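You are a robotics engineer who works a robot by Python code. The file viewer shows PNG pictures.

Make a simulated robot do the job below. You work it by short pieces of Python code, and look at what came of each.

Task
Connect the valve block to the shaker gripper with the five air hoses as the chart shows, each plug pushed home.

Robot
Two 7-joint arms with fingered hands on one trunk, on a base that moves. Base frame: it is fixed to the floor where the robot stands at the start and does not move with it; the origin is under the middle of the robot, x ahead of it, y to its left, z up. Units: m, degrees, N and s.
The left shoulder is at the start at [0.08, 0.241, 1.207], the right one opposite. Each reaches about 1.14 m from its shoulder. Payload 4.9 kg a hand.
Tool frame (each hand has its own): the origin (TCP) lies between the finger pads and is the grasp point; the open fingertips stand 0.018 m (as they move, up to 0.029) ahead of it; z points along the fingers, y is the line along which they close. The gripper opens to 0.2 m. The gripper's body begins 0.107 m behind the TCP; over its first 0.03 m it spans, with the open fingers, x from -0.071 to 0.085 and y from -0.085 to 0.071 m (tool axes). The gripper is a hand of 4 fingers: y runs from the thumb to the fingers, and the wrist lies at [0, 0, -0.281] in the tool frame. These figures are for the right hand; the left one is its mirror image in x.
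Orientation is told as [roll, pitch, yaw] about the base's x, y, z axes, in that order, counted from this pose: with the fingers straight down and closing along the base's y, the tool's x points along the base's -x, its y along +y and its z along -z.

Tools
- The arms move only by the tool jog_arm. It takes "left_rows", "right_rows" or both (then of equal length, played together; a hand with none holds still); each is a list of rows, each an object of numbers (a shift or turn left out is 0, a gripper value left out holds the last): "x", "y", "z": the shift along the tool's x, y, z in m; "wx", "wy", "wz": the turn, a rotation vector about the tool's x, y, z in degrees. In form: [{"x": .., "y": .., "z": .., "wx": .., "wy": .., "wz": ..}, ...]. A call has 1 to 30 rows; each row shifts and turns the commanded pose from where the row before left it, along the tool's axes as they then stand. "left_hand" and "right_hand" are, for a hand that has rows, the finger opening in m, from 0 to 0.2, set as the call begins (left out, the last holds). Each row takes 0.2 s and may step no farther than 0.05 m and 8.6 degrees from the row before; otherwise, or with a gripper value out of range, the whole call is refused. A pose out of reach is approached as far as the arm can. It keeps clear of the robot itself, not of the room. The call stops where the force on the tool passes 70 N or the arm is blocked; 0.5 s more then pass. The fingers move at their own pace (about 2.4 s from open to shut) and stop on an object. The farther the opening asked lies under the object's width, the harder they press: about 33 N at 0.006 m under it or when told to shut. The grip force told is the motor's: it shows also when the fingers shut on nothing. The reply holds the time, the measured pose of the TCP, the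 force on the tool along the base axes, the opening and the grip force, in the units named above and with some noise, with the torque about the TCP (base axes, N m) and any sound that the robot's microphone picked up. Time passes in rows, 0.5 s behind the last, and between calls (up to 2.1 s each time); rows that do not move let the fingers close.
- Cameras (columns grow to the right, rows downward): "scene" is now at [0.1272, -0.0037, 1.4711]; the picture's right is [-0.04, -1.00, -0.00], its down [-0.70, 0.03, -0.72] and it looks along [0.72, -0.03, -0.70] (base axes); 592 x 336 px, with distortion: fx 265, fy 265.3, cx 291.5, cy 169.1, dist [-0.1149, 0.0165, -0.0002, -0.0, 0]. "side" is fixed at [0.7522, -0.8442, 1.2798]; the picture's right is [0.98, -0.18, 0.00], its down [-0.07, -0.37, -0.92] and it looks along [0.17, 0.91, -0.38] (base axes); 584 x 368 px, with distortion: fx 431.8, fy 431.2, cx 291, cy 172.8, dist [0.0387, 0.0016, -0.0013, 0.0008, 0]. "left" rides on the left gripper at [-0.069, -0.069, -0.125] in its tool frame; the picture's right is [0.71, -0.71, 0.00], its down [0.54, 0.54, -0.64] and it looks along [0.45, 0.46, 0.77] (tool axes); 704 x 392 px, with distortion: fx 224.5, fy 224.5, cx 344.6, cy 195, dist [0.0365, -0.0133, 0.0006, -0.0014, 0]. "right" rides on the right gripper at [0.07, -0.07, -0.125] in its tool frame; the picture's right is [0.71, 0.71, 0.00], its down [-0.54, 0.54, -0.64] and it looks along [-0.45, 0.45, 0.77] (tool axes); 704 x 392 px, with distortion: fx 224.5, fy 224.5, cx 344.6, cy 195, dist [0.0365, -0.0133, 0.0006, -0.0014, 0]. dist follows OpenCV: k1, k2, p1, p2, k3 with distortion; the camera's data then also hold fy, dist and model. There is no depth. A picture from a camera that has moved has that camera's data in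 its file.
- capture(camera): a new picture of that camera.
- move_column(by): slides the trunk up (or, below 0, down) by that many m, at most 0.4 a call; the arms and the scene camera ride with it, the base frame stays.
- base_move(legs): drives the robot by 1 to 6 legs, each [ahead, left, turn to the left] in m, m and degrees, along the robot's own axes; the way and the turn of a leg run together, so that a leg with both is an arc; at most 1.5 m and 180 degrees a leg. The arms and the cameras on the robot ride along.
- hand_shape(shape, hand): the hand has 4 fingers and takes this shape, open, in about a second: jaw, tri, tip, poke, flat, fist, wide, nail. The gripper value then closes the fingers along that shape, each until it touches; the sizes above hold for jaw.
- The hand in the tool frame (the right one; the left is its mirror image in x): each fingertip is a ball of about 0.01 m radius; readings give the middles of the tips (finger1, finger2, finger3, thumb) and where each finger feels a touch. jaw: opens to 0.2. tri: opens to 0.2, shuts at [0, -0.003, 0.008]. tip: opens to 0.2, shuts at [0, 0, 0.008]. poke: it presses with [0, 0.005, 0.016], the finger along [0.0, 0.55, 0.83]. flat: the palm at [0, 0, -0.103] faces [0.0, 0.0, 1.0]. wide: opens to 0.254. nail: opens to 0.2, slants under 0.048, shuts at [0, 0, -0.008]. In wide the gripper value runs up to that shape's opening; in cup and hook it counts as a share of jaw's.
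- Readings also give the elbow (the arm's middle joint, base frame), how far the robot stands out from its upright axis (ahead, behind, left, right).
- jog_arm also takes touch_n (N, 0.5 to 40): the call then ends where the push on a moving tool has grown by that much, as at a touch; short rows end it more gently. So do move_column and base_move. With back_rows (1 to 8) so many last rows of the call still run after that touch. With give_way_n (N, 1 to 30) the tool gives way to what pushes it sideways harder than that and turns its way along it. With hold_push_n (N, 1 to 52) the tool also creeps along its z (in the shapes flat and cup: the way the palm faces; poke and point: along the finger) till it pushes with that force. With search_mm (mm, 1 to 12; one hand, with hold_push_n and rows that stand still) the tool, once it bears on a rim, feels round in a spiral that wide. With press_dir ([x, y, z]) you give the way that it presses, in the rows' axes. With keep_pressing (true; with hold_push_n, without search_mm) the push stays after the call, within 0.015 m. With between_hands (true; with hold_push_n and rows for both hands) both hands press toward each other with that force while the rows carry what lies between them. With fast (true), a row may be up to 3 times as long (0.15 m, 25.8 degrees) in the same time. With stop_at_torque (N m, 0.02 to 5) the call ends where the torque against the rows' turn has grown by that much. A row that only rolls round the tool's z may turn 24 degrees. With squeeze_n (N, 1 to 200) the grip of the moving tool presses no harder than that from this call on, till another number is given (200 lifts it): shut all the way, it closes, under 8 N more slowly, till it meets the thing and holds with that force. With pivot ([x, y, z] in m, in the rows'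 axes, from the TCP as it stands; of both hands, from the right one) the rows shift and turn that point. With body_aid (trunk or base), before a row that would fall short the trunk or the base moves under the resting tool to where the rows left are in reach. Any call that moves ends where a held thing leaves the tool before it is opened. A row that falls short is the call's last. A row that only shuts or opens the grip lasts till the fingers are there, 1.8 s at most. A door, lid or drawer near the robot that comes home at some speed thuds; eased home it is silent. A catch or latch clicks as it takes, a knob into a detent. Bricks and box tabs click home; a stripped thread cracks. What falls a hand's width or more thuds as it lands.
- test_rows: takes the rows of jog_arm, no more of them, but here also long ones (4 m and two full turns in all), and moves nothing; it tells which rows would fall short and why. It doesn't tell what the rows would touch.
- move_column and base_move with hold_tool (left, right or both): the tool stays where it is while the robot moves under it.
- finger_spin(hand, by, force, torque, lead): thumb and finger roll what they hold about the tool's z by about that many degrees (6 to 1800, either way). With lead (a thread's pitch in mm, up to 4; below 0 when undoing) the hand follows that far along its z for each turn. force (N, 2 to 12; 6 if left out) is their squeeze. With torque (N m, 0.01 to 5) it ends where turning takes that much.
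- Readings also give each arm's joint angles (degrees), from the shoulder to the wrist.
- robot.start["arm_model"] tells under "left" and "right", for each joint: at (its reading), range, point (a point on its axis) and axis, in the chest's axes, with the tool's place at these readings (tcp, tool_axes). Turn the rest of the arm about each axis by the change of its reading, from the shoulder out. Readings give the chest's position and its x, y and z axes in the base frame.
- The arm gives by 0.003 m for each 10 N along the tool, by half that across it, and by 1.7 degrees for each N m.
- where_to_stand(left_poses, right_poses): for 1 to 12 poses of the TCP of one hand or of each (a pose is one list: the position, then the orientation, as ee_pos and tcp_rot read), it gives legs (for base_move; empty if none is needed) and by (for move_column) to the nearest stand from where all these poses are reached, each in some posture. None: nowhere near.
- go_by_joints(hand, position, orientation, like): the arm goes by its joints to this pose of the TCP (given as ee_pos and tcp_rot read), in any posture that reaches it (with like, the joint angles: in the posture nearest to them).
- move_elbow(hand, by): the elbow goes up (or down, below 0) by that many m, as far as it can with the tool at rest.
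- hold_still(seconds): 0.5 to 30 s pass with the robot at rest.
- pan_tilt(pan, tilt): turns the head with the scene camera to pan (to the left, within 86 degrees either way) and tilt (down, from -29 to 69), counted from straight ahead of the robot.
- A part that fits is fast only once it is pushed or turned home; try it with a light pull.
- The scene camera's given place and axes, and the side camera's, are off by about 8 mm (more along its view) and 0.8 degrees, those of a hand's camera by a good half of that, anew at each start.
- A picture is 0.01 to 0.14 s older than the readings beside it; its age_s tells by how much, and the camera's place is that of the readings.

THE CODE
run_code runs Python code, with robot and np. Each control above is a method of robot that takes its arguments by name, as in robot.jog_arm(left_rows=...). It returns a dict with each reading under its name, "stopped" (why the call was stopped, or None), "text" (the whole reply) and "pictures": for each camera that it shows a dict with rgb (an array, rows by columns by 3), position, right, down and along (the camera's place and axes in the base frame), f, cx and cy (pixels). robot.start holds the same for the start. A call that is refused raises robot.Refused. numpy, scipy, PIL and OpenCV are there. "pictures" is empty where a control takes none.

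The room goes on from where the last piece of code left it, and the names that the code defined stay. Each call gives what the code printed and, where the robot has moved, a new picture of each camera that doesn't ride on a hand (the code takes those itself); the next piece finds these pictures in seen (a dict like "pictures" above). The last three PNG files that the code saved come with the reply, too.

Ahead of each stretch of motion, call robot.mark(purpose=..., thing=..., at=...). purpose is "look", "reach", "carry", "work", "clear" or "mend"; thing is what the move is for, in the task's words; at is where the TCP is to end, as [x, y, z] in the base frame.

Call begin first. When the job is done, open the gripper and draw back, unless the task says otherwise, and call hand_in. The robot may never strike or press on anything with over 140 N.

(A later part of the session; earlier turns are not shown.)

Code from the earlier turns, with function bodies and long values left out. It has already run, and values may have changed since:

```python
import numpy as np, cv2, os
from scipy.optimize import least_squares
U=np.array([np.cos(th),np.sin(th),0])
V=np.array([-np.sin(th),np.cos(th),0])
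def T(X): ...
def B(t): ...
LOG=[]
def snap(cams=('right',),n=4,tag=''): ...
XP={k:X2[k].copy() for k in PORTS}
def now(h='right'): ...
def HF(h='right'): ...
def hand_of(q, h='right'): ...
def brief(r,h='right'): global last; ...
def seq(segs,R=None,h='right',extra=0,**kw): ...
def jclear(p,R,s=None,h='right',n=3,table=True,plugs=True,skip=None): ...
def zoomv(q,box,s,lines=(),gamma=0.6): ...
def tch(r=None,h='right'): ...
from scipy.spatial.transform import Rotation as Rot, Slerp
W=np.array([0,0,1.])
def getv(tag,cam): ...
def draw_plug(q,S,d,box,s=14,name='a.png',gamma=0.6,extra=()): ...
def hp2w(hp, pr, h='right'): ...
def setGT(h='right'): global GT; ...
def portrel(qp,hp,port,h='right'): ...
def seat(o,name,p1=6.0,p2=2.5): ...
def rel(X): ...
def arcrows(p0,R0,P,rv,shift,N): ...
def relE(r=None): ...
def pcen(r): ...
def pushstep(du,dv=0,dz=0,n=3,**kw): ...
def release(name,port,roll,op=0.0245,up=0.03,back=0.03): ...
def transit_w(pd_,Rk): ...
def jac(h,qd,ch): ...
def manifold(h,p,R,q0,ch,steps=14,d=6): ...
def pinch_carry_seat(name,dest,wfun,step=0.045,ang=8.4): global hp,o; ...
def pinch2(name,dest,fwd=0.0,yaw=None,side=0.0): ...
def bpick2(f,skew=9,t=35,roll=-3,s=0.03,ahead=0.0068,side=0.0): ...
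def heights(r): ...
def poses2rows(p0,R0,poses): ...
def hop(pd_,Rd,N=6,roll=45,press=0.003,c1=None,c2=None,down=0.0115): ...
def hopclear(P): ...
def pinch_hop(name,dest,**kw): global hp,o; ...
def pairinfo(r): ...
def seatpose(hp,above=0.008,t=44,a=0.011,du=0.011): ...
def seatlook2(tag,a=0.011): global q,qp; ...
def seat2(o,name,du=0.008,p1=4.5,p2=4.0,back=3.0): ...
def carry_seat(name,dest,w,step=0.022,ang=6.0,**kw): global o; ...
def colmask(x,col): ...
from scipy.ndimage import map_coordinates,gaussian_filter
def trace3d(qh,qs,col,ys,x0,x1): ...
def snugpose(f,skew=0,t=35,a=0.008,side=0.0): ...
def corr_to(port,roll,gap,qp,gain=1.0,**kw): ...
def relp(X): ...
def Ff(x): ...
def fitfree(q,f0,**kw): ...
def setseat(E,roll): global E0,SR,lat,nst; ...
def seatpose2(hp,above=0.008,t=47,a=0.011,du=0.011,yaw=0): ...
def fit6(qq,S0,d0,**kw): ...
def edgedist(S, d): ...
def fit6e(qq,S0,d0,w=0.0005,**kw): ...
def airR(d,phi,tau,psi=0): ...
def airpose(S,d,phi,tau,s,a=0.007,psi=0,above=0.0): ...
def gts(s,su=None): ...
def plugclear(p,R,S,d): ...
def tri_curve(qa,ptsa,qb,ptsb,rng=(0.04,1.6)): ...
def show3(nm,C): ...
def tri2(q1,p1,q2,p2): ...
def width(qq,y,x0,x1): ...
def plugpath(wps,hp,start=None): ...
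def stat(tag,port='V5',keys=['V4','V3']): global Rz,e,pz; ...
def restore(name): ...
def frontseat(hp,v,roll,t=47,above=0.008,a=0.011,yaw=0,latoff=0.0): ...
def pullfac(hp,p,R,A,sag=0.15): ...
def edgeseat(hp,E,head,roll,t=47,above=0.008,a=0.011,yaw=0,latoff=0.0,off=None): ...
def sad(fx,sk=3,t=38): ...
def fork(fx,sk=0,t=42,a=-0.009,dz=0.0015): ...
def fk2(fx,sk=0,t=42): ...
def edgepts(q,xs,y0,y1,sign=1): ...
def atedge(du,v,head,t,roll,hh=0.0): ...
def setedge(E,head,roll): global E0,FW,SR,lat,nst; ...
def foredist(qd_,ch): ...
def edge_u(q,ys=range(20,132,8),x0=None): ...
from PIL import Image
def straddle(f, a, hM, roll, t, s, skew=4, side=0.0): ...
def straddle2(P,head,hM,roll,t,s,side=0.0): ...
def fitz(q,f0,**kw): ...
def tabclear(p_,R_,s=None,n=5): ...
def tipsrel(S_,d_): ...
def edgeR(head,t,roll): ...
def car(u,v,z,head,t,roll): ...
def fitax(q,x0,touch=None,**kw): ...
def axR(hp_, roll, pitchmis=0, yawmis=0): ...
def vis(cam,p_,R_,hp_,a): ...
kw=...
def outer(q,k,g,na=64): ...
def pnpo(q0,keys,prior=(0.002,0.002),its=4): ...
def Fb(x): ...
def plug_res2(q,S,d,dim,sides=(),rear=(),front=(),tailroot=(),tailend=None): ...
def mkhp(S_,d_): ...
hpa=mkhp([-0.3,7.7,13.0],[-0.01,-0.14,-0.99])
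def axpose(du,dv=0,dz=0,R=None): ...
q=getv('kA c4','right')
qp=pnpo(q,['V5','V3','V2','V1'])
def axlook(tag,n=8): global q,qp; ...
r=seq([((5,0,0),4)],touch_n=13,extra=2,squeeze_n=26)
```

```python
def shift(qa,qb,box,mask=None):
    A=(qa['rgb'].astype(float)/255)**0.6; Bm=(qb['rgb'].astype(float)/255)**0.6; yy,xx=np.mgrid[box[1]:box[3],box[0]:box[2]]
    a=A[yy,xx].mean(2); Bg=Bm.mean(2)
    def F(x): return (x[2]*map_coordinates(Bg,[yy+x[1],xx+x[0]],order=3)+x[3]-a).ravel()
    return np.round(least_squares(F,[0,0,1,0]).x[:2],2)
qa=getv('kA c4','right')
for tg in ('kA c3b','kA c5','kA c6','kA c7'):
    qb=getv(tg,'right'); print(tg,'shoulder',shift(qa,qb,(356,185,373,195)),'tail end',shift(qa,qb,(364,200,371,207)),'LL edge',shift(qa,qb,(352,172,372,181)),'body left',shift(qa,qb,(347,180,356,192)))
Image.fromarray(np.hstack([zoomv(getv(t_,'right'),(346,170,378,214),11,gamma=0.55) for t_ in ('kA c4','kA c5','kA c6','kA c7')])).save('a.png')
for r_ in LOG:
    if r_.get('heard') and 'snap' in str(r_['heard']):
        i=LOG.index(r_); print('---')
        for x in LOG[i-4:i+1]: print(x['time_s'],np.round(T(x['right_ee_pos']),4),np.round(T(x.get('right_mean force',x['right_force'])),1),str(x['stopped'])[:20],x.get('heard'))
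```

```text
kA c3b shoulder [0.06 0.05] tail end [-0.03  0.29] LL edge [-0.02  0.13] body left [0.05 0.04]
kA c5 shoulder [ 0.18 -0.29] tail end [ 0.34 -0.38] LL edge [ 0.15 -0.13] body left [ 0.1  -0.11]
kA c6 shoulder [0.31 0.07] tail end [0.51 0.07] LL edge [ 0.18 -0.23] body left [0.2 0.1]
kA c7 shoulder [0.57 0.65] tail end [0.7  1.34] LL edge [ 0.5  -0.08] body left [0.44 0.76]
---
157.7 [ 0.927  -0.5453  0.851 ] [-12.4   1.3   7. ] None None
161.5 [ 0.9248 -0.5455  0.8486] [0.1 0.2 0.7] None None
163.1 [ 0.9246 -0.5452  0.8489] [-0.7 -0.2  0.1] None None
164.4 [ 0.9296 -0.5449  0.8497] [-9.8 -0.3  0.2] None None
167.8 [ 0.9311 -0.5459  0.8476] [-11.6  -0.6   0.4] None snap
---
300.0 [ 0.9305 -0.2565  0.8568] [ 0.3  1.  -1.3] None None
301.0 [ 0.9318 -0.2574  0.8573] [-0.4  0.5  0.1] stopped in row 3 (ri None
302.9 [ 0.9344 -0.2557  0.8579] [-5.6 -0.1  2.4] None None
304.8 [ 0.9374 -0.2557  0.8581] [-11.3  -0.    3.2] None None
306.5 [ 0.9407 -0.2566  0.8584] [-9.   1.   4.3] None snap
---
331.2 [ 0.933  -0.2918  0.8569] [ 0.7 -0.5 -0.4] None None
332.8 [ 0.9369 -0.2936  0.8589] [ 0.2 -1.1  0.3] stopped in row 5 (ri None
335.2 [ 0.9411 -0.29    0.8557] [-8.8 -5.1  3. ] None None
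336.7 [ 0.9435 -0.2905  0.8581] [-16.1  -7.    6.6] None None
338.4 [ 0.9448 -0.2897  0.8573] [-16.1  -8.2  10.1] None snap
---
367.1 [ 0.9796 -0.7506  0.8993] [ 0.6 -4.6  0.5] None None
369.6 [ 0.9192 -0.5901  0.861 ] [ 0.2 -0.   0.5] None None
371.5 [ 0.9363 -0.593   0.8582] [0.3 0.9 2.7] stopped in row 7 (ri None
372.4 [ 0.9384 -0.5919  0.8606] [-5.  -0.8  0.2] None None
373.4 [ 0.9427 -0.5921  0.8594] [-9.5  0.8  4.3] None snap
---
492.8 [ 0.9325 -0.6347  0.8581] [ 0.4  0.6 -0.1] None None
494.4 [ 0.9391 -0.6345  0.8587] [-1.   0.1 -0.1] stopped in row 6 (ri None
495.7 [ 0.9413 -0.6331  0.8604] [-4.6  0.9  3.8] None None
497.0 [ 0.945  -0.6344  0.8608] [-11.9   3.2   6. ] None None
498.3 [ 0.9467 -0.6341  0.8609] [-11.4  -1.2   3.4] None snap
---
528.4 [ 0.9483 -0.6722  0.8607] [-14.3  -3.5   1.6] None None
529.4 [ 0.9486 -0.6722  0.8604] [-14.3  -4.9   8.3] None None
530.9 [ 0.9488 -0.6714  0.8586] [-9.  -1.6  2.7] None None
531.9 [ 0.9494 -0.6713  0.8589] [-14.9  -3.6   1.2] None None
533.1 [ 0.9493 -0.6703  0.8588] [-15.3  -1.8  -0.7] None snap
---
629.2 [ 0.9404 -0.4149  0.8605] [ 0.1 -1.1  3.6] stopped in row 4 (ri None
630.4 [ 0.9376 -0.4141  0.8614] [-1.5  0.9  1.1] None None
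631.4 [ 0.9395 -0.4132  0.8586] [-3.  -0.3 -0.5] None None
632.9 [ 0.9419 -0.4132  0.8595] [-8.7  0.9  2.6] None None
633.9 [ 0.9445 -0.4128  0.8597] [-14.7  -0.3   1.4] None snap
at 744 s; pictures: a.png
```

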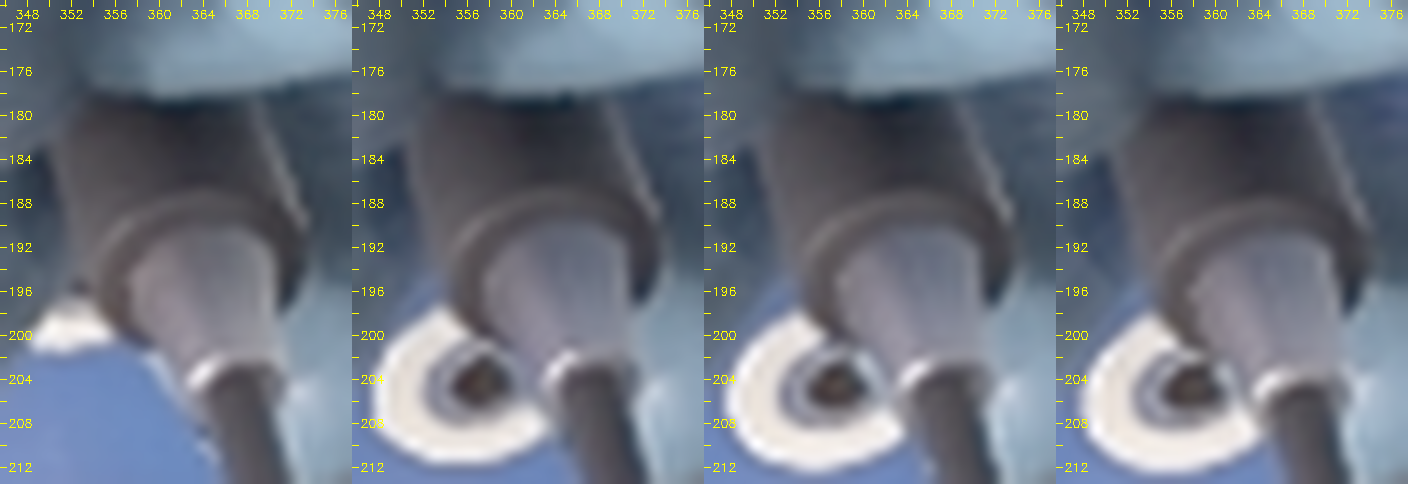

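```python
r=seq([((0,-0.9,0.6),1),((3,0,0),3)],touch_n=10,extra=2); pairinfo(r)
axlook('kA c8'); qb=getv('kA c8','right'); print('shoulder',shift(qa,qb,(356,185,373,195)),'tail end',shift(qa,qb,(364,200,371,207)))
```

```text
t 745.9 T [ 0.9475 -0.3651  0.8558] [-71.5, -49.6, 107.5] F [-5.5 -0.2  0. ] M [-0.01  0.   -0.03] open 0.0187 grip 26.5 stop stopped in row 5 (right hand): the force on the tool changed by as much as was asked; the commanded pose now lies on the row's line, as far along as the tool got heard None
   touch [[6.8, -3.3, 3.5], [3.5, 11.5, 5.8], [-3.7, -0.6, 3.9], None] tips [[11.7, -6.1, 2.6], [1.9, 14.8, 5.6], [-9.0, 0.1, 2.9], [-0.6, -8.7, 2.0]]
   > stops so far: 1
[[-12.6, 4.0, -2.6], [9.1, 11.8, -5.6], [6.4, -6.3, -2.9], [-5.7, -6.6, -2.0]] [[-7.1, 2.5, -3.5], [5.7, 10.6, -5.8], [2.2, -3.0, -3.9], None] pair 12.6
{'V5': 47, 'V3': 48, 'V2': 47, 'V1': 35} shift [-0.5 -0.6 -2.7] [ 0.18  0.02 -0.35] rms 0.53 radius 9.18
tip rel port: depth 2.9 v 0.7 z -0.5 | yaw 1.6 pitch -3.7
tips [[-15.6, -12.0, 1.1], [-14.9, 10.4, -5.0], [-13.8, 6.0, 12.9], [-14.2, -6.2, 12.2]]
shoulder [1.34 0.45] tail end [1.77 1.06]
at 746 s; pictures: scene, side, a.png
```

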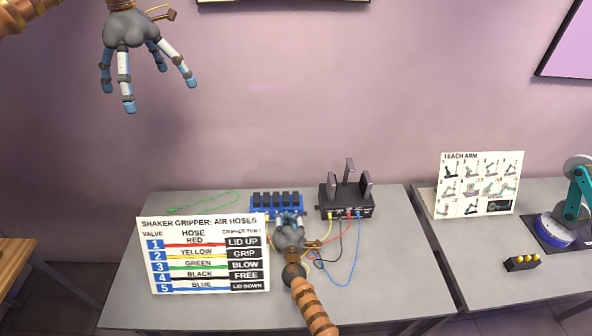

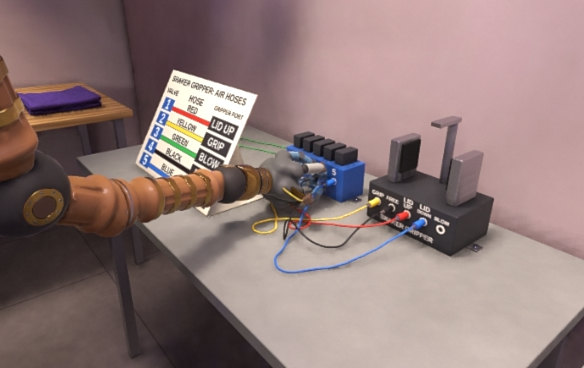

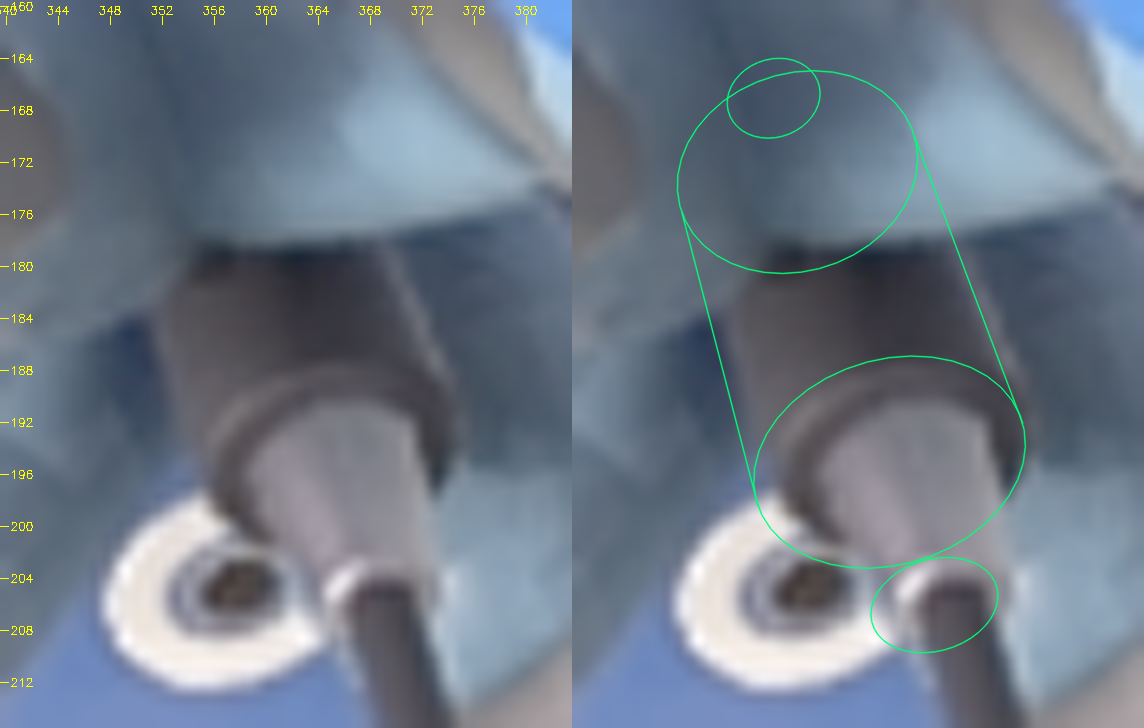

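```python
p1,R1=now('right')
r=seq([((-1.5,0,0),1),((0,-2.4,1.1),5)],hold_push_n=3,press_dir=(R1.T@U).tolist(),extra=3); pairinfo(r)
axlook('kA c9'); qb=getv('kA c9','right'); print('shoulder',shift(qa,qb,(356,185,373,195)),'tail end',shift(qa,qb,(364,200,371,207)))
```

```text
t 747.9 T [ 0.9475 -0.3658  0.8563] [-71.4, -49.6, 107.6] F [-3.1  3.2 -1.3] M [0.01 0.03 0.06] open 0.0185 grip 25.9 stop None heard None
   touch [[7.5, -3.3, 3.6], [2.8, 11.0, 6.1], [-3.7, 0.5, 4.2], None] tips [[11.7, -6.1, 2.6], [1.9, 14.8, 5.6], [-9.0, 0.1, 2.9], [-0.6, -8.7, 2.0]]
   > stops so far: 1
[[-12.6, 4.0, -2.6], [9.1, 11.8, -5.6], [6.4, -6.3, -2.9], [-5.7, -6.6, -2.0]] [[-7.6, 3.0, -3.6], [5.8, 9.8, -6.1], [3.0, -2.3, -4.2], None] pair 12.6
{'V5': 47, 'V3': 49, 'V2': 42, 'V1': 35} shift [-0.9 -0.9 -2.6] [ 0.18  0.14 -0.38] rms 0.59 radius 9.13
tip rel port: depth 3.0 v 0.2 z -0.1 | yaw 2.0 pitch -3.9
tips [[-15.4, -12.7, 1.5], [-15.0, 9.8, -4.6], [-13.7, 5.4, 13.3], [-14.1, -6.8, 12.6]]
shoulder [1.12 0.09] tail end [1.34 0.2 ]
at 748 s; pictures: scene, side, a.png
```

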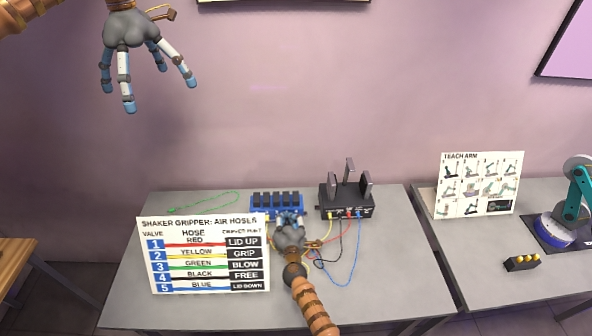

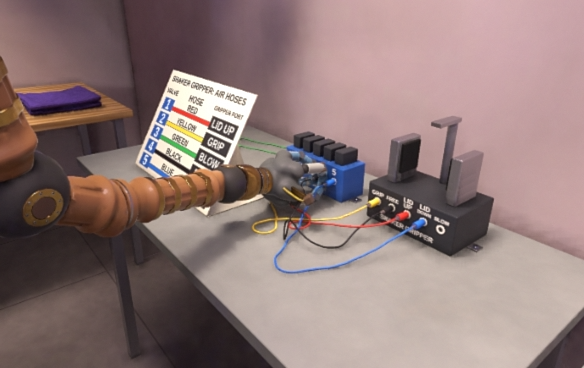

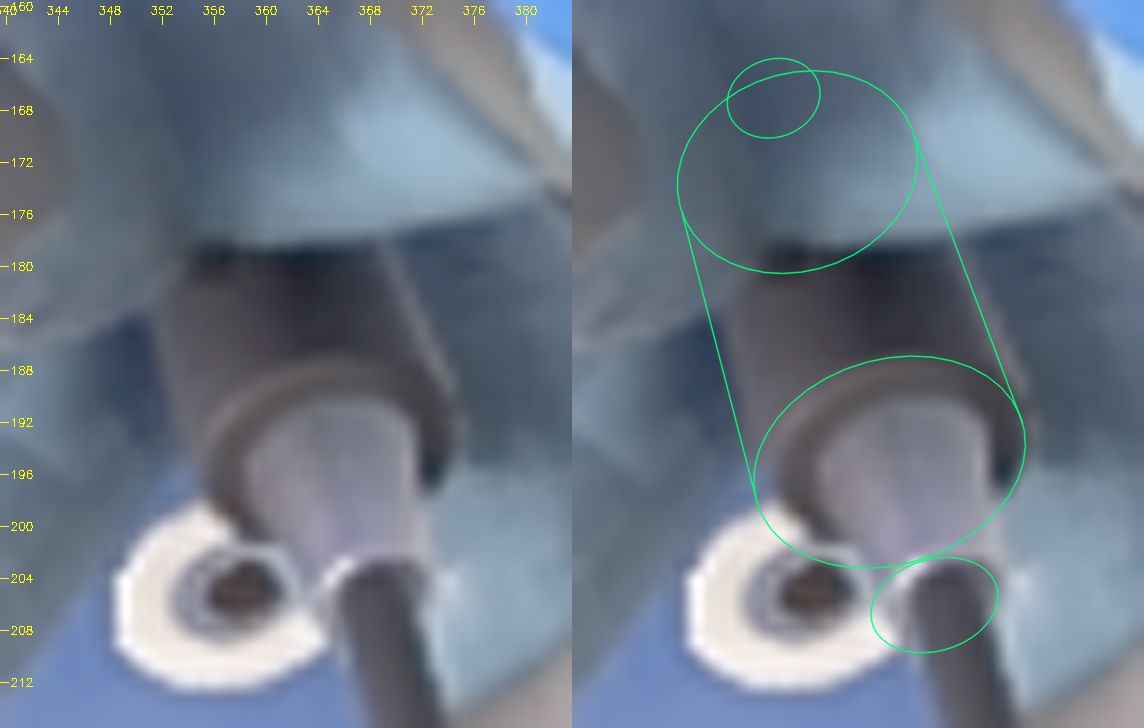

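```python
p1,R1=now('right'); S,d=hp2w(hpa,(p1,R1)); N0=S+0.032*d
def rotabout(p_,R_,C,yaw,pitchup,shift=(0,0,0)):
    Q=Rot.from_rotvec(W*np.radians(yaw)-V*np.radians(pitchup)).as_matrix(); return C+Q@(p_-C)+B(shift)/1000,Q@R_
for yw,pu in [(0,0),(-6,0),(-6,3),(-9,3)]:
    print(yw,pu,jclear(*rotabout(p1,R1,N0,yw,pu),None,n=5))
# refit with the contact depth as a constraint
for dep in (0.0,1.0,2.0,3.0):
    qq=getv('kA c6','right'); qpp=pnpo(qq,['V5','V3','V2','V1']); pr=hand_of(qpp); Hm=pr[1]@HF('right')
    sh=lambda P,s:[(a+s[0],b+s[1]) for a,b in P]
    k2=dict(rear=sh(kw['rear'],(0.25,0.02)),tailroot=sh(kw['tailroot'],(0.25,0.02)),sides=sh(kw['sides'],(0.15,0.05)),tailend=(367.6,205.1))
    tcs=[t_ for r_ in LOG[-8:-3] for t_ in tch(r_) if t_ is not None]
    def F(x):
        dh=np.array([x[3],x[4],-1.0]); dh/=np.linalg.norm(dh); Sh=x[:3]/1000
        res=list(plug_res2(qpp,pr[0]+Hm@Sh,Hm@dh,np.array([x[6],25.5,x[7],x[8]])/1000,**k2)/0.4)
        for t_ in tcs:
            w_=np.array(t_)/1000-Sh; res.append((np.linalg.norm(w_-(w_@dh)*dh)-x[5]/1000)/0.0008)
        tip=pr[0]+Hm@(Sh+0.035*dh)-XP['V4']; res+=[(tip@U*1000-dep)/0.2,(x[6]-6.6)/0.2,(x[7]-4.6)/0.2,(x[8]-9.8)/0.7]
        return np.array(res)
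    o_=least_squares(F,[1,8,11,-0.05,-0.14,7,6.6,4.6,10]); x=o_.x; dh=np.array([x[3],x[4],-1.0]); dh/=np.linalg.norm(dh); dw=Hm@dh
    print(dep,np.round(x,2),'tip',np.round(T(pr[0]+Hm@(x[:3]/1000+0.035*dh)-XP['V4'])*1000,1),'yaw %.1f pitch %.1f'%(np.degrees(dw@V),np.degrees(dw[2])),'cost %.1f'%o_.cost)
```

```text
0 0 [(2.8, 'valve', 'UR2'), (3.2, 'plugV5', 'LL1'), (12.4, 'table', 'LL0'), (25.9, 'sol4', 'UR2'), (28.0, 'sol3', 'UR2')]
-6 0 [(2.2, 'valve', 'UR2'), (6.9, 'plugV5', 'LL2'), (12.4, 'table', 'LL0'), (16.7, 'chart', 'wrist'), (24.8, 'sol4', 'UR2')]
-6 3 [(2.7, 'valve', 'UL2'), (5.3, 'table', 'palm'), (7.3, 'plugV5', 'LL2'), (14.6, 'chart', 'wristball'), (23.5, 'foot', 'UL0')]
-9 3 [(2.1, 'valve', 'UL2'), (2.7, 'chart', 'wristball'), (5.3, 'table', 'palm'), (9.0, 'plugV5', 'LL2'), (19.8, 'foot', 'palm')]
{'V5': 47, 'V3': 48, 'V2': 43, 'V1': 33} shift [-0.7  0.3 -2.5] [ 0.1   0.25 -0.14] rms 0.60 radius 9.13
0.0 [-1.84  7.72 14.9   0.09 -0.13  7.8   6.7   4.46 10.3 ] tip [ 0.1  1.9 -0.2] yaw 7.2 pitch -4.0 cost 16.4
{'V5': 47, 'V3': 48, 'V2': 43, 'V1': 33} shift [-0.7  0.3 -2.5] [ 0.1   0.25 -0.14] rms 0.60 radius 9.13
1.0 [-1.17  7.79 13.99  0.06 -0.14  7.84  6.76  4.48 10.15] tip [ 1.1  1.6 -0.2] yaw 5.4 pitch -3.7 cost 14.4
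{'V5': 47, 'V3': 48, 'V2': 43, 'V1': 33} shift [-0.7  0.3 -2.5] [ 0.1   0.25 -0.14] rms 0.60 radius 9.13
2.0 [-0.5   7.87 13.07  0.02 -0.15  7.87  6.82  4.51 10.01] tip [ 2.   1.1 -0.1] yaw 3.5 pitch -3.3 cost 13.0
{'V5': 47, 'V3': 48, 'V2': 43, 'V1': 33} shift [-0.7  0.3 -2.5] [ 0.1   0.25 -0.14] rms 0.60 radius 9.13
3.0 [ 0.18  7.94 12.12 -0.01 -0.16  7.9   6.9   4.54  9.86] tip [ 3.   0.6 -0.1] yaw 1.4 pitch -2.9 cost 12.5
at 748 s; pictures: none, as the robot has not moved
```

```python
pn,Rn=rotabout(p1,R1,N0,-3.5,1.5); dv_=T(pn-p1)*1000; print(dv_)
r=seq([((-3.5,0,0),2),((dv_[0],dv_[1],dv_[2]-1.0),2,(0,-1.5,-3.5))],extra=1); pairinfo(r)
axlook('kA c10'); qb=getv('kA c10','right'); print('shoulder',shift(qa,qb,(356,185,373,195)),'tail end',shift(qa,qb,(364,200,371,207)))
```

```text
[-0.1954  1.0808 -0.4632]
t 749.1 T [ 0.9442 -0.3657  0.8563] [-73.6, -49.9, 105.9] F [-0.6  2.  -4. ] M [-0.01  0.05  0.06] open 0.0185 grip 26.0 stop None heard None
   touch [[7.5, -4.4, 3.2], [2.8, 10.6, 6.6], [-3.7, -0.3, 3.5], None] tips [[11.7, -6.1, 2.6], [3.1, 13.8, 5.9], [-9.0, 0.1, 2.9], [-0.6, -8.7, 2.0]]
   > stops so far: 1
[[-12.6, 4.0, -2.6], [7.6, 12.0, -5.9], [6.4, -6.3, -2.9], [-5.7, -6.6, -2.0]] [[-8.4, 2.2, -3.2], [5.5, 9.5, -6.6], [2.4, -2.8, -3.5], None] pair 12.6
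{'V5': 48, 'V3': 42, 'V2': 44, 'V1': 27} shift [-0.1 -0.5 -1.3] [-0.09  0.45 -0.03] rms 0.69 radius 9.14
tip rel port: depth 0.2 v 0.3 z 0.6 | yaw -1.2 pitch -2.8
tips [[-18.9, -11.5, 1.9], [-16.9, 9.4, -4.6], [-16.4, 6.4, 13.7], [-17.5, -5.7, 13.0]]
shoulder [0.55 0.06] tail end [0.16 0.23]
at 749 s; pictures: scene, side, a.png
```

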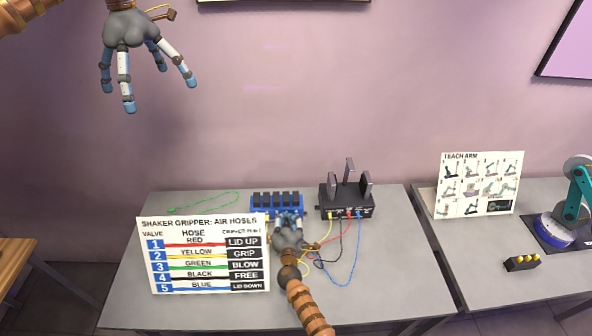

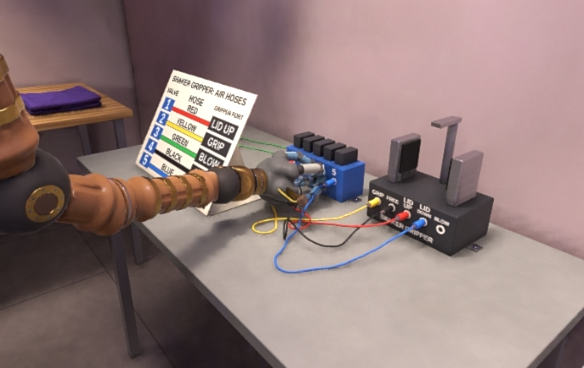

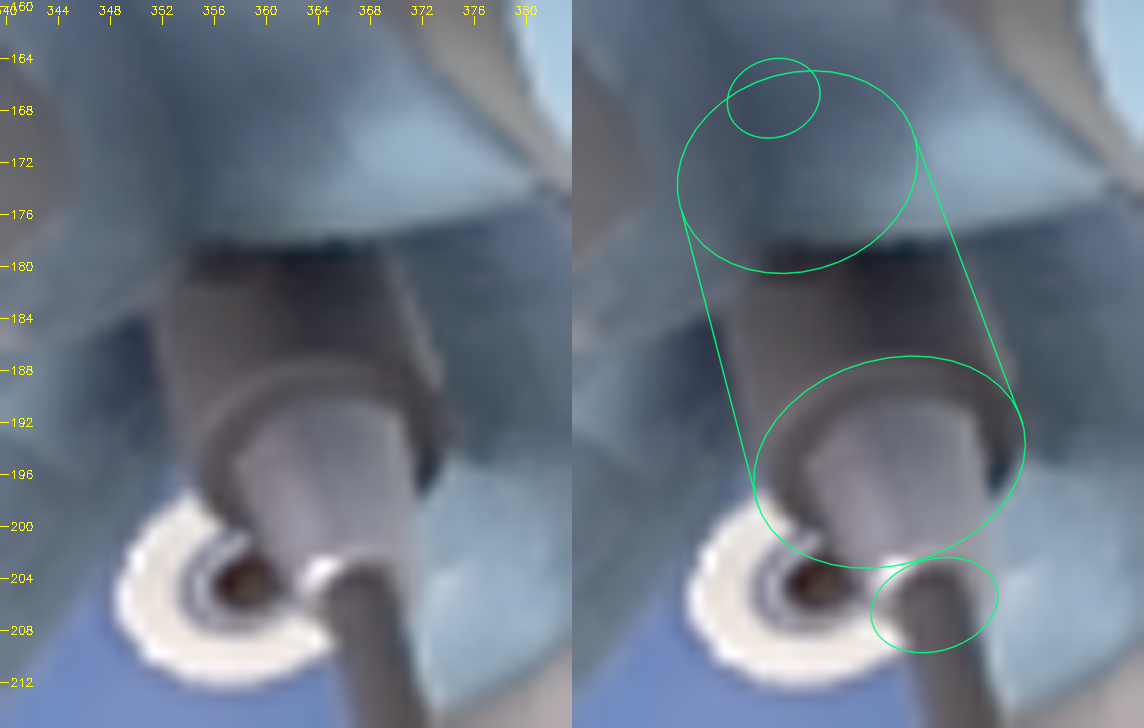

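```python
r=seq([((0.5,1.1,-2.0),2),((4.0,0,0),3)],extra=2,touch_n=14); pairinfo(r)
axlook('kA c11'); qb=getv('kA c11','right'); print('shoulder',shift(qa,qb,(356,185,373,195)),'tail end',shift(qa,qb,(364,200,371,207)))
```

```text
t 750.7 T [ 0.9457 -0.3661  0.8565] [-74.0, -49.9, 106.1] F [-5.3  1.9  3.4] M [ 0.01 -0.    0.06] open 0.0185 grip 26.1 stop None heard None
   touch [[6.4, -3.2, 2.7], [3.2, 10.9, 6.4], [-4.3, -0.2, 3.4], None] tips [[11.7, -6.1, 2.6], [2.2, 13.6, 6.5], [-9.0, 0.1, 2.9], [-0.6, -8.7, 2.0]]
   > stops so far: 1
[[-12.6, 4.0, -2.6], [8.1, 11.2, -6.5], [6.4, -6.3, -2.9], [-5.7, -6.6, -2.0]] [[-6.8, 2.3, -2.7], [5.4, 10.0, -6.4], [2.9, -3.2, -3.4], None] pair 12.6
{'V5': 47, 'V3': 53, 'V2': 48, 'V1': 23} shift [-2.3 -0.9 -1.4] [-0.    0.33 -0.19] rms 0.62 radius 9.16
tip rel port: depth 2.6 v 0.4 z -0.8 | yaw -1.3 pitch -2.3
tips [[-16.6, -11.3, 0.3], [-13.7, 9.9, -5.5], [-14.2, 6.6, 12.1], [-15.2, -5.6, 11.4]]
shoulder [ 1.96 -0.12] tail end [2.53 0.18]
at 751 s; pictures: scene, side, a.png
```

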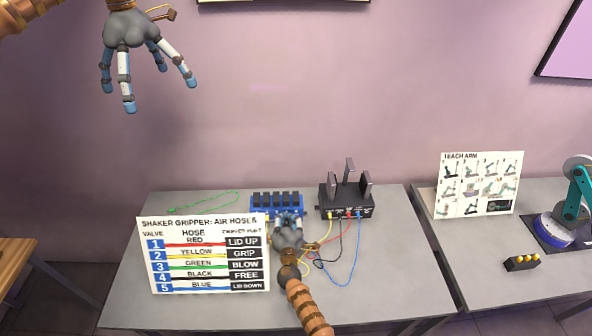

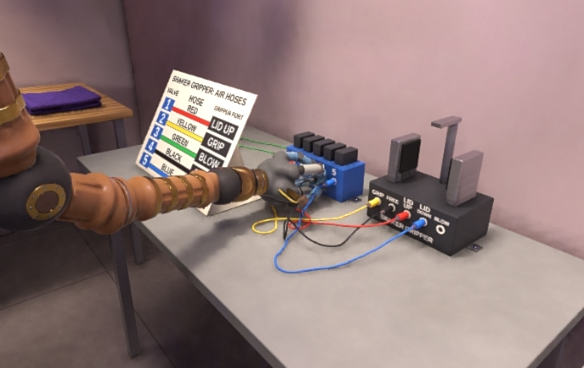

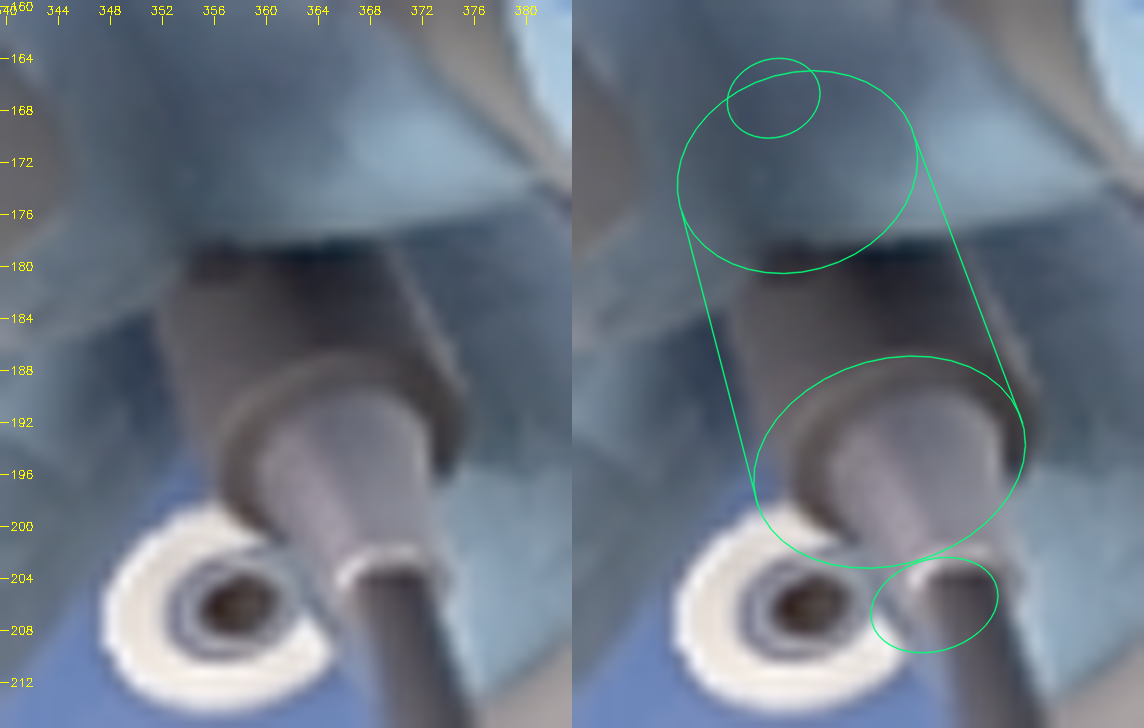

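```python
p1,R1=now('right')
r=seq([((1.5,0.7,0.9),2)],hold_push_n=16,press_dir=(R1.T@U).tolist(),extra=7); pairinfo(r)
axlook('kA c12'); qb=getv('kA c12','right'); print('shoulder',shift(qa,qb,(356,185,373,195)),'tail end',shift(qa,qb,(364,200,371,207)))
```

```text
t 752.8 T [ 0.9464 -0.3645  0.8561] [-73.9, -49.8, 106.1] F [-16.3  -0.6   3.6] M [0.   0.04 0.15] open 0.0186 grip 25.9 stop None heard None
   touch [[7.3, -4.4, 3.3], [1.1, 11.1, 8.6], [-3.7, -0.4, 4.1], None] tips [[11.7, -6.1, 2.6], [2.3, 13.4, 5.9], [-9.6, -1.2, 2.9], [-0.6, -8.7, 2.0]]
   > stops so far: 1
[[-12.6, 4.0, -2.6], [7.8, 11.1, -5.9], [5.9, -7.6, -2.9], [-5.7, -6.6, -2.0]] [[-8.3, 2.1, -3.3], [7.1, 8.6, -8.6], [2.3, -2.9, -4.1], None] pair 12.6
{'V5': 47, 'V3': 51, 'V2': 48, 'V1': 27} shift [-1.4  0.5 -1.8] [-0.04  0.31 -0.13] rms 0.57 radius 9.14
tip rel port: depth 3.3 v 1.2 z -0.9 | yaw -1.1 pitch -2.6
tips [[-15.9, -10.7, 0.4], [-13.6, 10.4, -5.3], [-13.2, 6.6, 13.4], [-14.4, -4.9, 11.4]]
shoulder [ 1.53 -0.26] tail end [2.13 0.36]
at 753 s; pictures: scene, side, a.png
```

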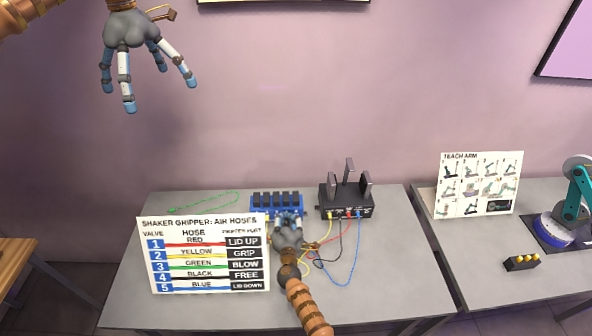

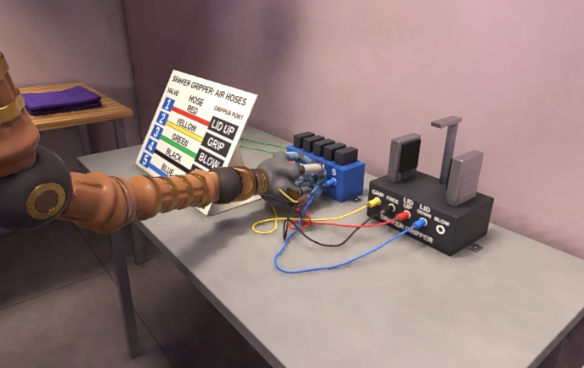

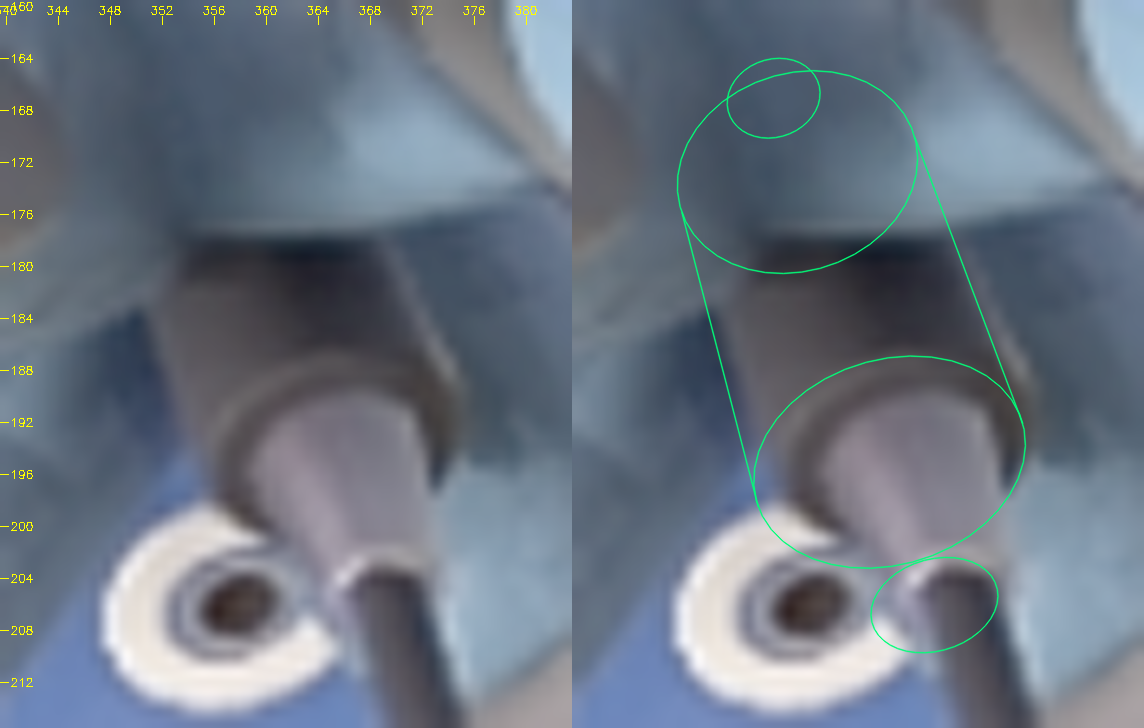

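```python
r=robot.hold_still(seconds=0.5); brief(r); pairinfo(r)
```

```text
t 753.3 T [ 0.9464 -0.3645  0.8561] [-73.9, -49.6, 106.0] F [-17.5  -0.7   3.8] M [-0.02  0.05  0.1 ] open 0.0186 grip 26.3 stop None heard None
   touch [[7.2, -4.2, 3.0], [1.2, 11.6, 8.9], [-3.5, -0.9, 3.8], None] tips [[11.7, -6.1, 2.6], [2.3, 13.4, 5.9], [-9.6, -1.2, 2.9], [-0.6, -8.7, 2.0]]
   > stops so far: 1
[[-12.6, 4.0, -2.6], [7.8, 11.1, -5.9], [5.9, -7.6, -2.9], [-5.7, -6.6, -2.0]] [[-8.1, 2.1, -3.0], [7.4, 9.1, -8.9], [1.8, -3.1, -3.8], None] pair 12.6
at 753 s; pictures: scene, side
```

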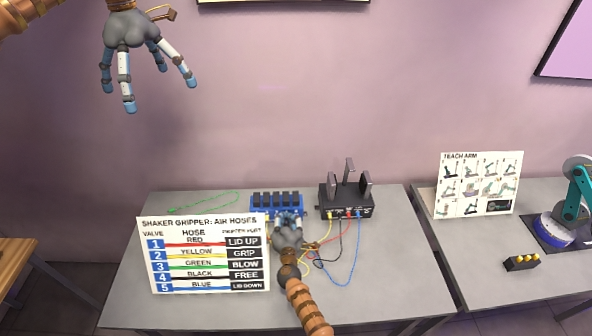

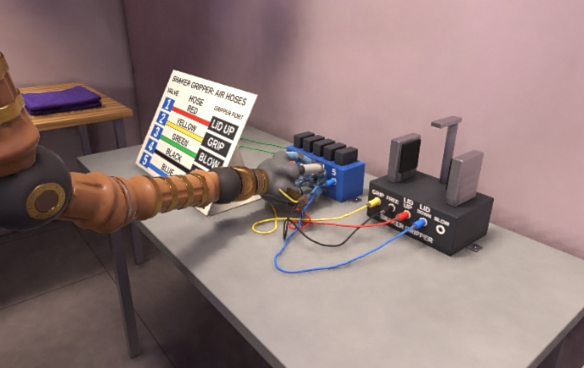

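```python
robot.mark(purpose='work',thing='regrip the half-inserted black plug in valve 4 and push it home',at=axpose(-4)[0].tolist())
r=seq([((-3.5,0,0.8),1),((-11,0,-3.0),3,(0,1.0,0))],right_hand=0.018,extra=1); pairinfo(r)
snap(['right'],8,'kA c13'); q=getv('kA c13','right'); setGT(); qp=pnpo(q,['V5','V3','V2','V1'])
pz,Rz=hand_of(qp); print('tips',np.round(T(np.array(last['right_fingertips'])@Rz.T+pz-XP['V4'])*1000,1).tolist()); print(jclear(*now('right'),None,n=5))
draw_plug(qp,XP['V4']-0.030*U,U,(334,150,384,214),s=12,gamma=0.55)
```

```text
t 754.8 T [ 0.9383 -0.3666  0.8531] [-72.5, -49.6, 104.9] F [-0.3  1.8 -0.9] M [-0.01  0.03  0.04] open 0.0193 grip 0.0 stop None heard None
   touch [] tips [[19.4, 0.1, 7.9], [-0.1, 17.9, 8.9], [-21.8, -0.4, 9.4], [0.2, -19.4, 7.8]]
   > stops so far: 1
[[-13.6, 13.8, -7.9], [12.7, 12.6, -8.9], [15.1, -15.7, -9.4], [-13.9, -13.6, -7.8]] [] pair 27.4
{'V5': 46, 'V3': 60, 'V2': 49, 'V1': 22} shift [-0.8 -0.2 -3.1] [ 0.    0.17 -0.29] rms 0.59 radius 9.17
tips [[-21.4, -12.0, -12.9], [-19.6, 14.1, -9.4], [-13.6, 13.7, 18.4], [-16.2, -14.9, 13.8]]
[(2.4, 'valve', 'UR2'), (4.4, 'table', 'LL0'), (11.2, 'plugV5', 'LR2'), (23.2, 'sol4', 'UR2'), (24.6, 'foot', 'UL0')]
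at 755 s; pictures: scene, side, a.png
```

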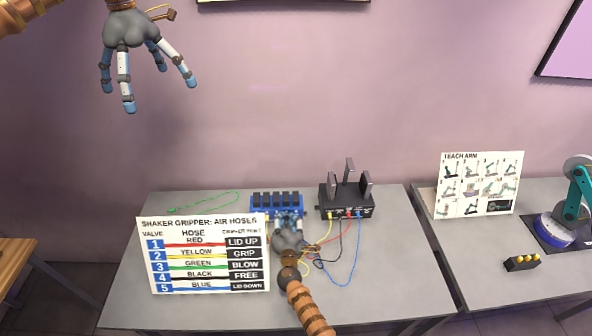

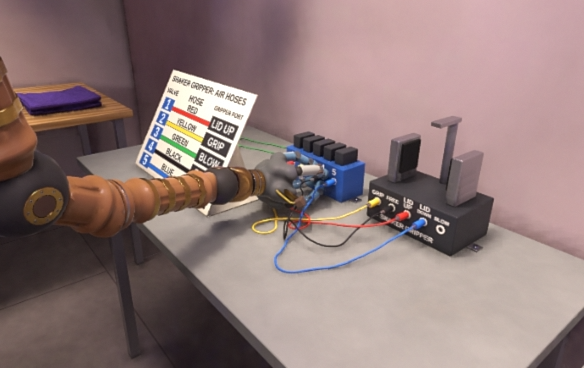

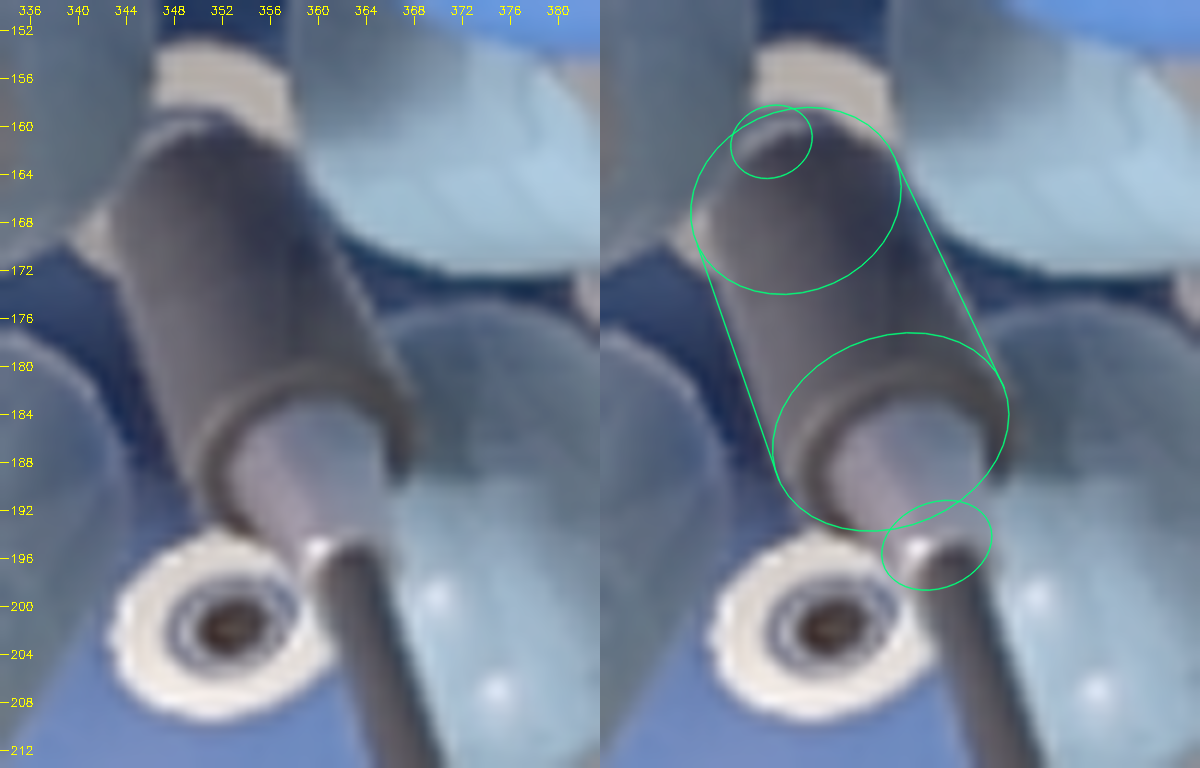

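```python
r=seq([((-4,-0.2,-1.5),2)]); 
r=seq([((0,0,0),4)],right_hand=0.004,squeeze_n=7); pairinfo(r)
snap(['right'],8,'kA c14'); q=getv('kA c14','right'); setGT(); qp=pnpo(q,['V5','V3','V2','V1'])
pz,Rz=hand_of(qp); print('tips',np.round(T(np.array(last['right_fingertips'])@Rz.T+pz-XP['V4'])*1000,1).tolist()); print(jclear(*now('right'),None,n=5))
draw_plug(qp,XP['V4']-0.032*U,U,(334,150,384,214),s=12,gamma=0.55)
```

```text
t 755.5 T [ 0.9331 -0.3645  0.8526] [-72.5, -49.5, 104.7] F [ 0.8 -0.2 -0.2] M [ 0.01  0.03 -0.01] open 0.0181 grip 0.0 stop None heard None
   touch [] tips [[19.4, 0.1, 7.9], [-0.1, 17.9, 8.9], [-18.8, 0.2, 8.2], [0.0, -19.0, 7.5]]
   > stops so far: 1
t 756.9 T [ 0.9335 -0.3645  0.8525] [-72.5, -49.7, 104.9] F [-0.1  0.4  0.3] M [ 0.03 -0.03  0.01] open 0.0077 grip 6.8 stop None heard None
   touch [[7.3, -0.3, 8.3], [1.0, 8.2, 7.8], [-7.5, 0.2, 10.3], [-0.7, -6.0, 9.2]] tips [[14.2, 0.7, 9.2], [-0.2, 15.1, 7.8], [-13.7, -0.4, 9.4], [0.1, -12.4, 8.4]]
   > stops so far: 1
[[-9.5, 10.5, -9.2], [10.8, 10.5, -7.8], [9.4, -10.0, -9.4], [-8.8, -8.7, -8.4]] [[-5.4, 4.9, -8.3], [5.1, 6.5, -7.8], [5.4, -5.2, -10.3], [-3.7, -4.7, -9.2]] pair 19.3
{'V5': 44, 'V3': 34, 'V2': 46, 'V1': 24} shift [-0.2 -0.  -2.3] [-0.01  0.29 -0.21] rms 0.62 radius 9.18
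tips [[-23.7, -7.5, -10.1], [-24.7, 12.8, -7.9], [-19.1, 9.4, 11.7], [-20.7, -8.6, 8.8]]
[(4.7, 'table', 'LL0'), (8.5, 'valve', 'UR2'), (12.1, 'plugV5', 'LR2'), (22.6, 'foot', 'UL0'), (27.9, 'chart', 'wrist')]
at 757 s; pictures: scene, side, a.png
```

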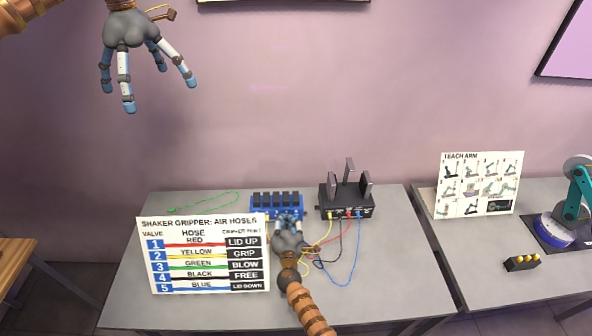

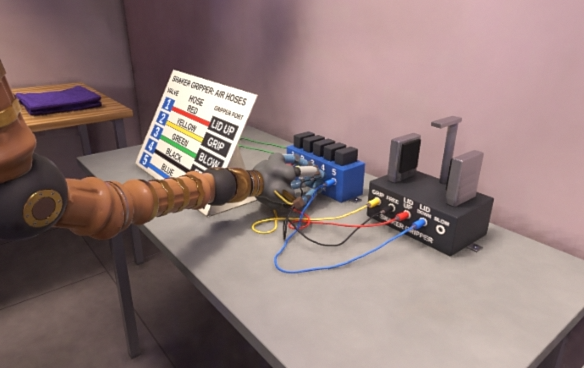

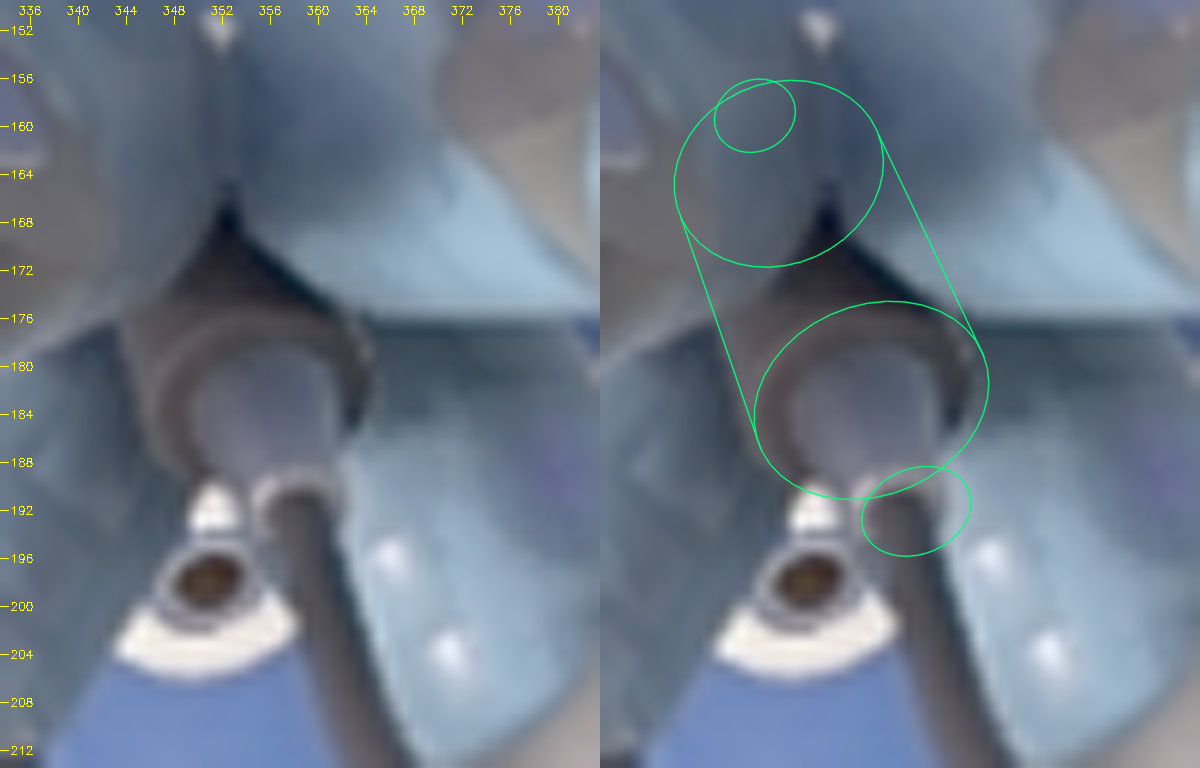

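```python
r=seq([((0,0,0),1),((9,0,-0.5),6)],right_hand=0.0,squeeze_n=28,touch_n=17,extra=2); pairinfo(r)
def axl2(tag,dd=0.027):
    global q,qp
    snap(['right'],8,tag); q=getv(tag,'right'); setGT(); qp=pnpo(q,['V5','V3','V2','V1'])
    pz,Rz=hand_of(qp); print('tips',np.round(T(np.array(last['right_fingertips'])@Rz.T+pz-XP['V4'])*1000,1).tolist())
    draw_plug(qp,XP['V4']-dd*U,U,(334,150,384,214),s=12,gamma=0.55)
axl2('kA c15')
```

```text
t 759.1 T [ 0.9399 -0.3648  0.8517] [-72.8, -49.6, 105.0] F [-9.  -0.6  2.4] M [ 0.01 -0.03  0.01] open 0.0079 grip 27.7 stop None heard snap
   touch [[6.9, -0.6, 6.9], [1.3, 7.6, 7.2], [-6.9, 0.1, 9.7], [-0.1, -6.6, 8.0]] tips [[13.0, -0.7, 8.2], [-0.4, 14.0, 7.8], [-12.9, 0.2, 8.1], [0.1, -12.0, 7.3]]
   > stops so far: 1
[[-9.7, 8.7, -8.2], [10.2, 9.6, -7.8], [9.3, -9.0, -8.1], [-8.6, -8.4, -7.3]] [[-5.3, 4.5, -6.9], [4.5, 6.3, -7.2], [4.9, -4.8, -9.7], [-4.6, -4.7, -8.0]] pair 17.2
{'V5': 47, 'V3': 50, 'V2': 49, 'V1': 23} shift [-1.6 -1.8 -1.7] [-0.05  0.24 -0.07] rms 0.85 radius 9.14
tips [[-18.3, -8.0, -8.1], [-18.5, 11.9, -6.9], [-14.6, 9.1, 11.1], [-15.9, -8.5, 8.9]]
at 759 s; pictures: scene, side, a.png
```

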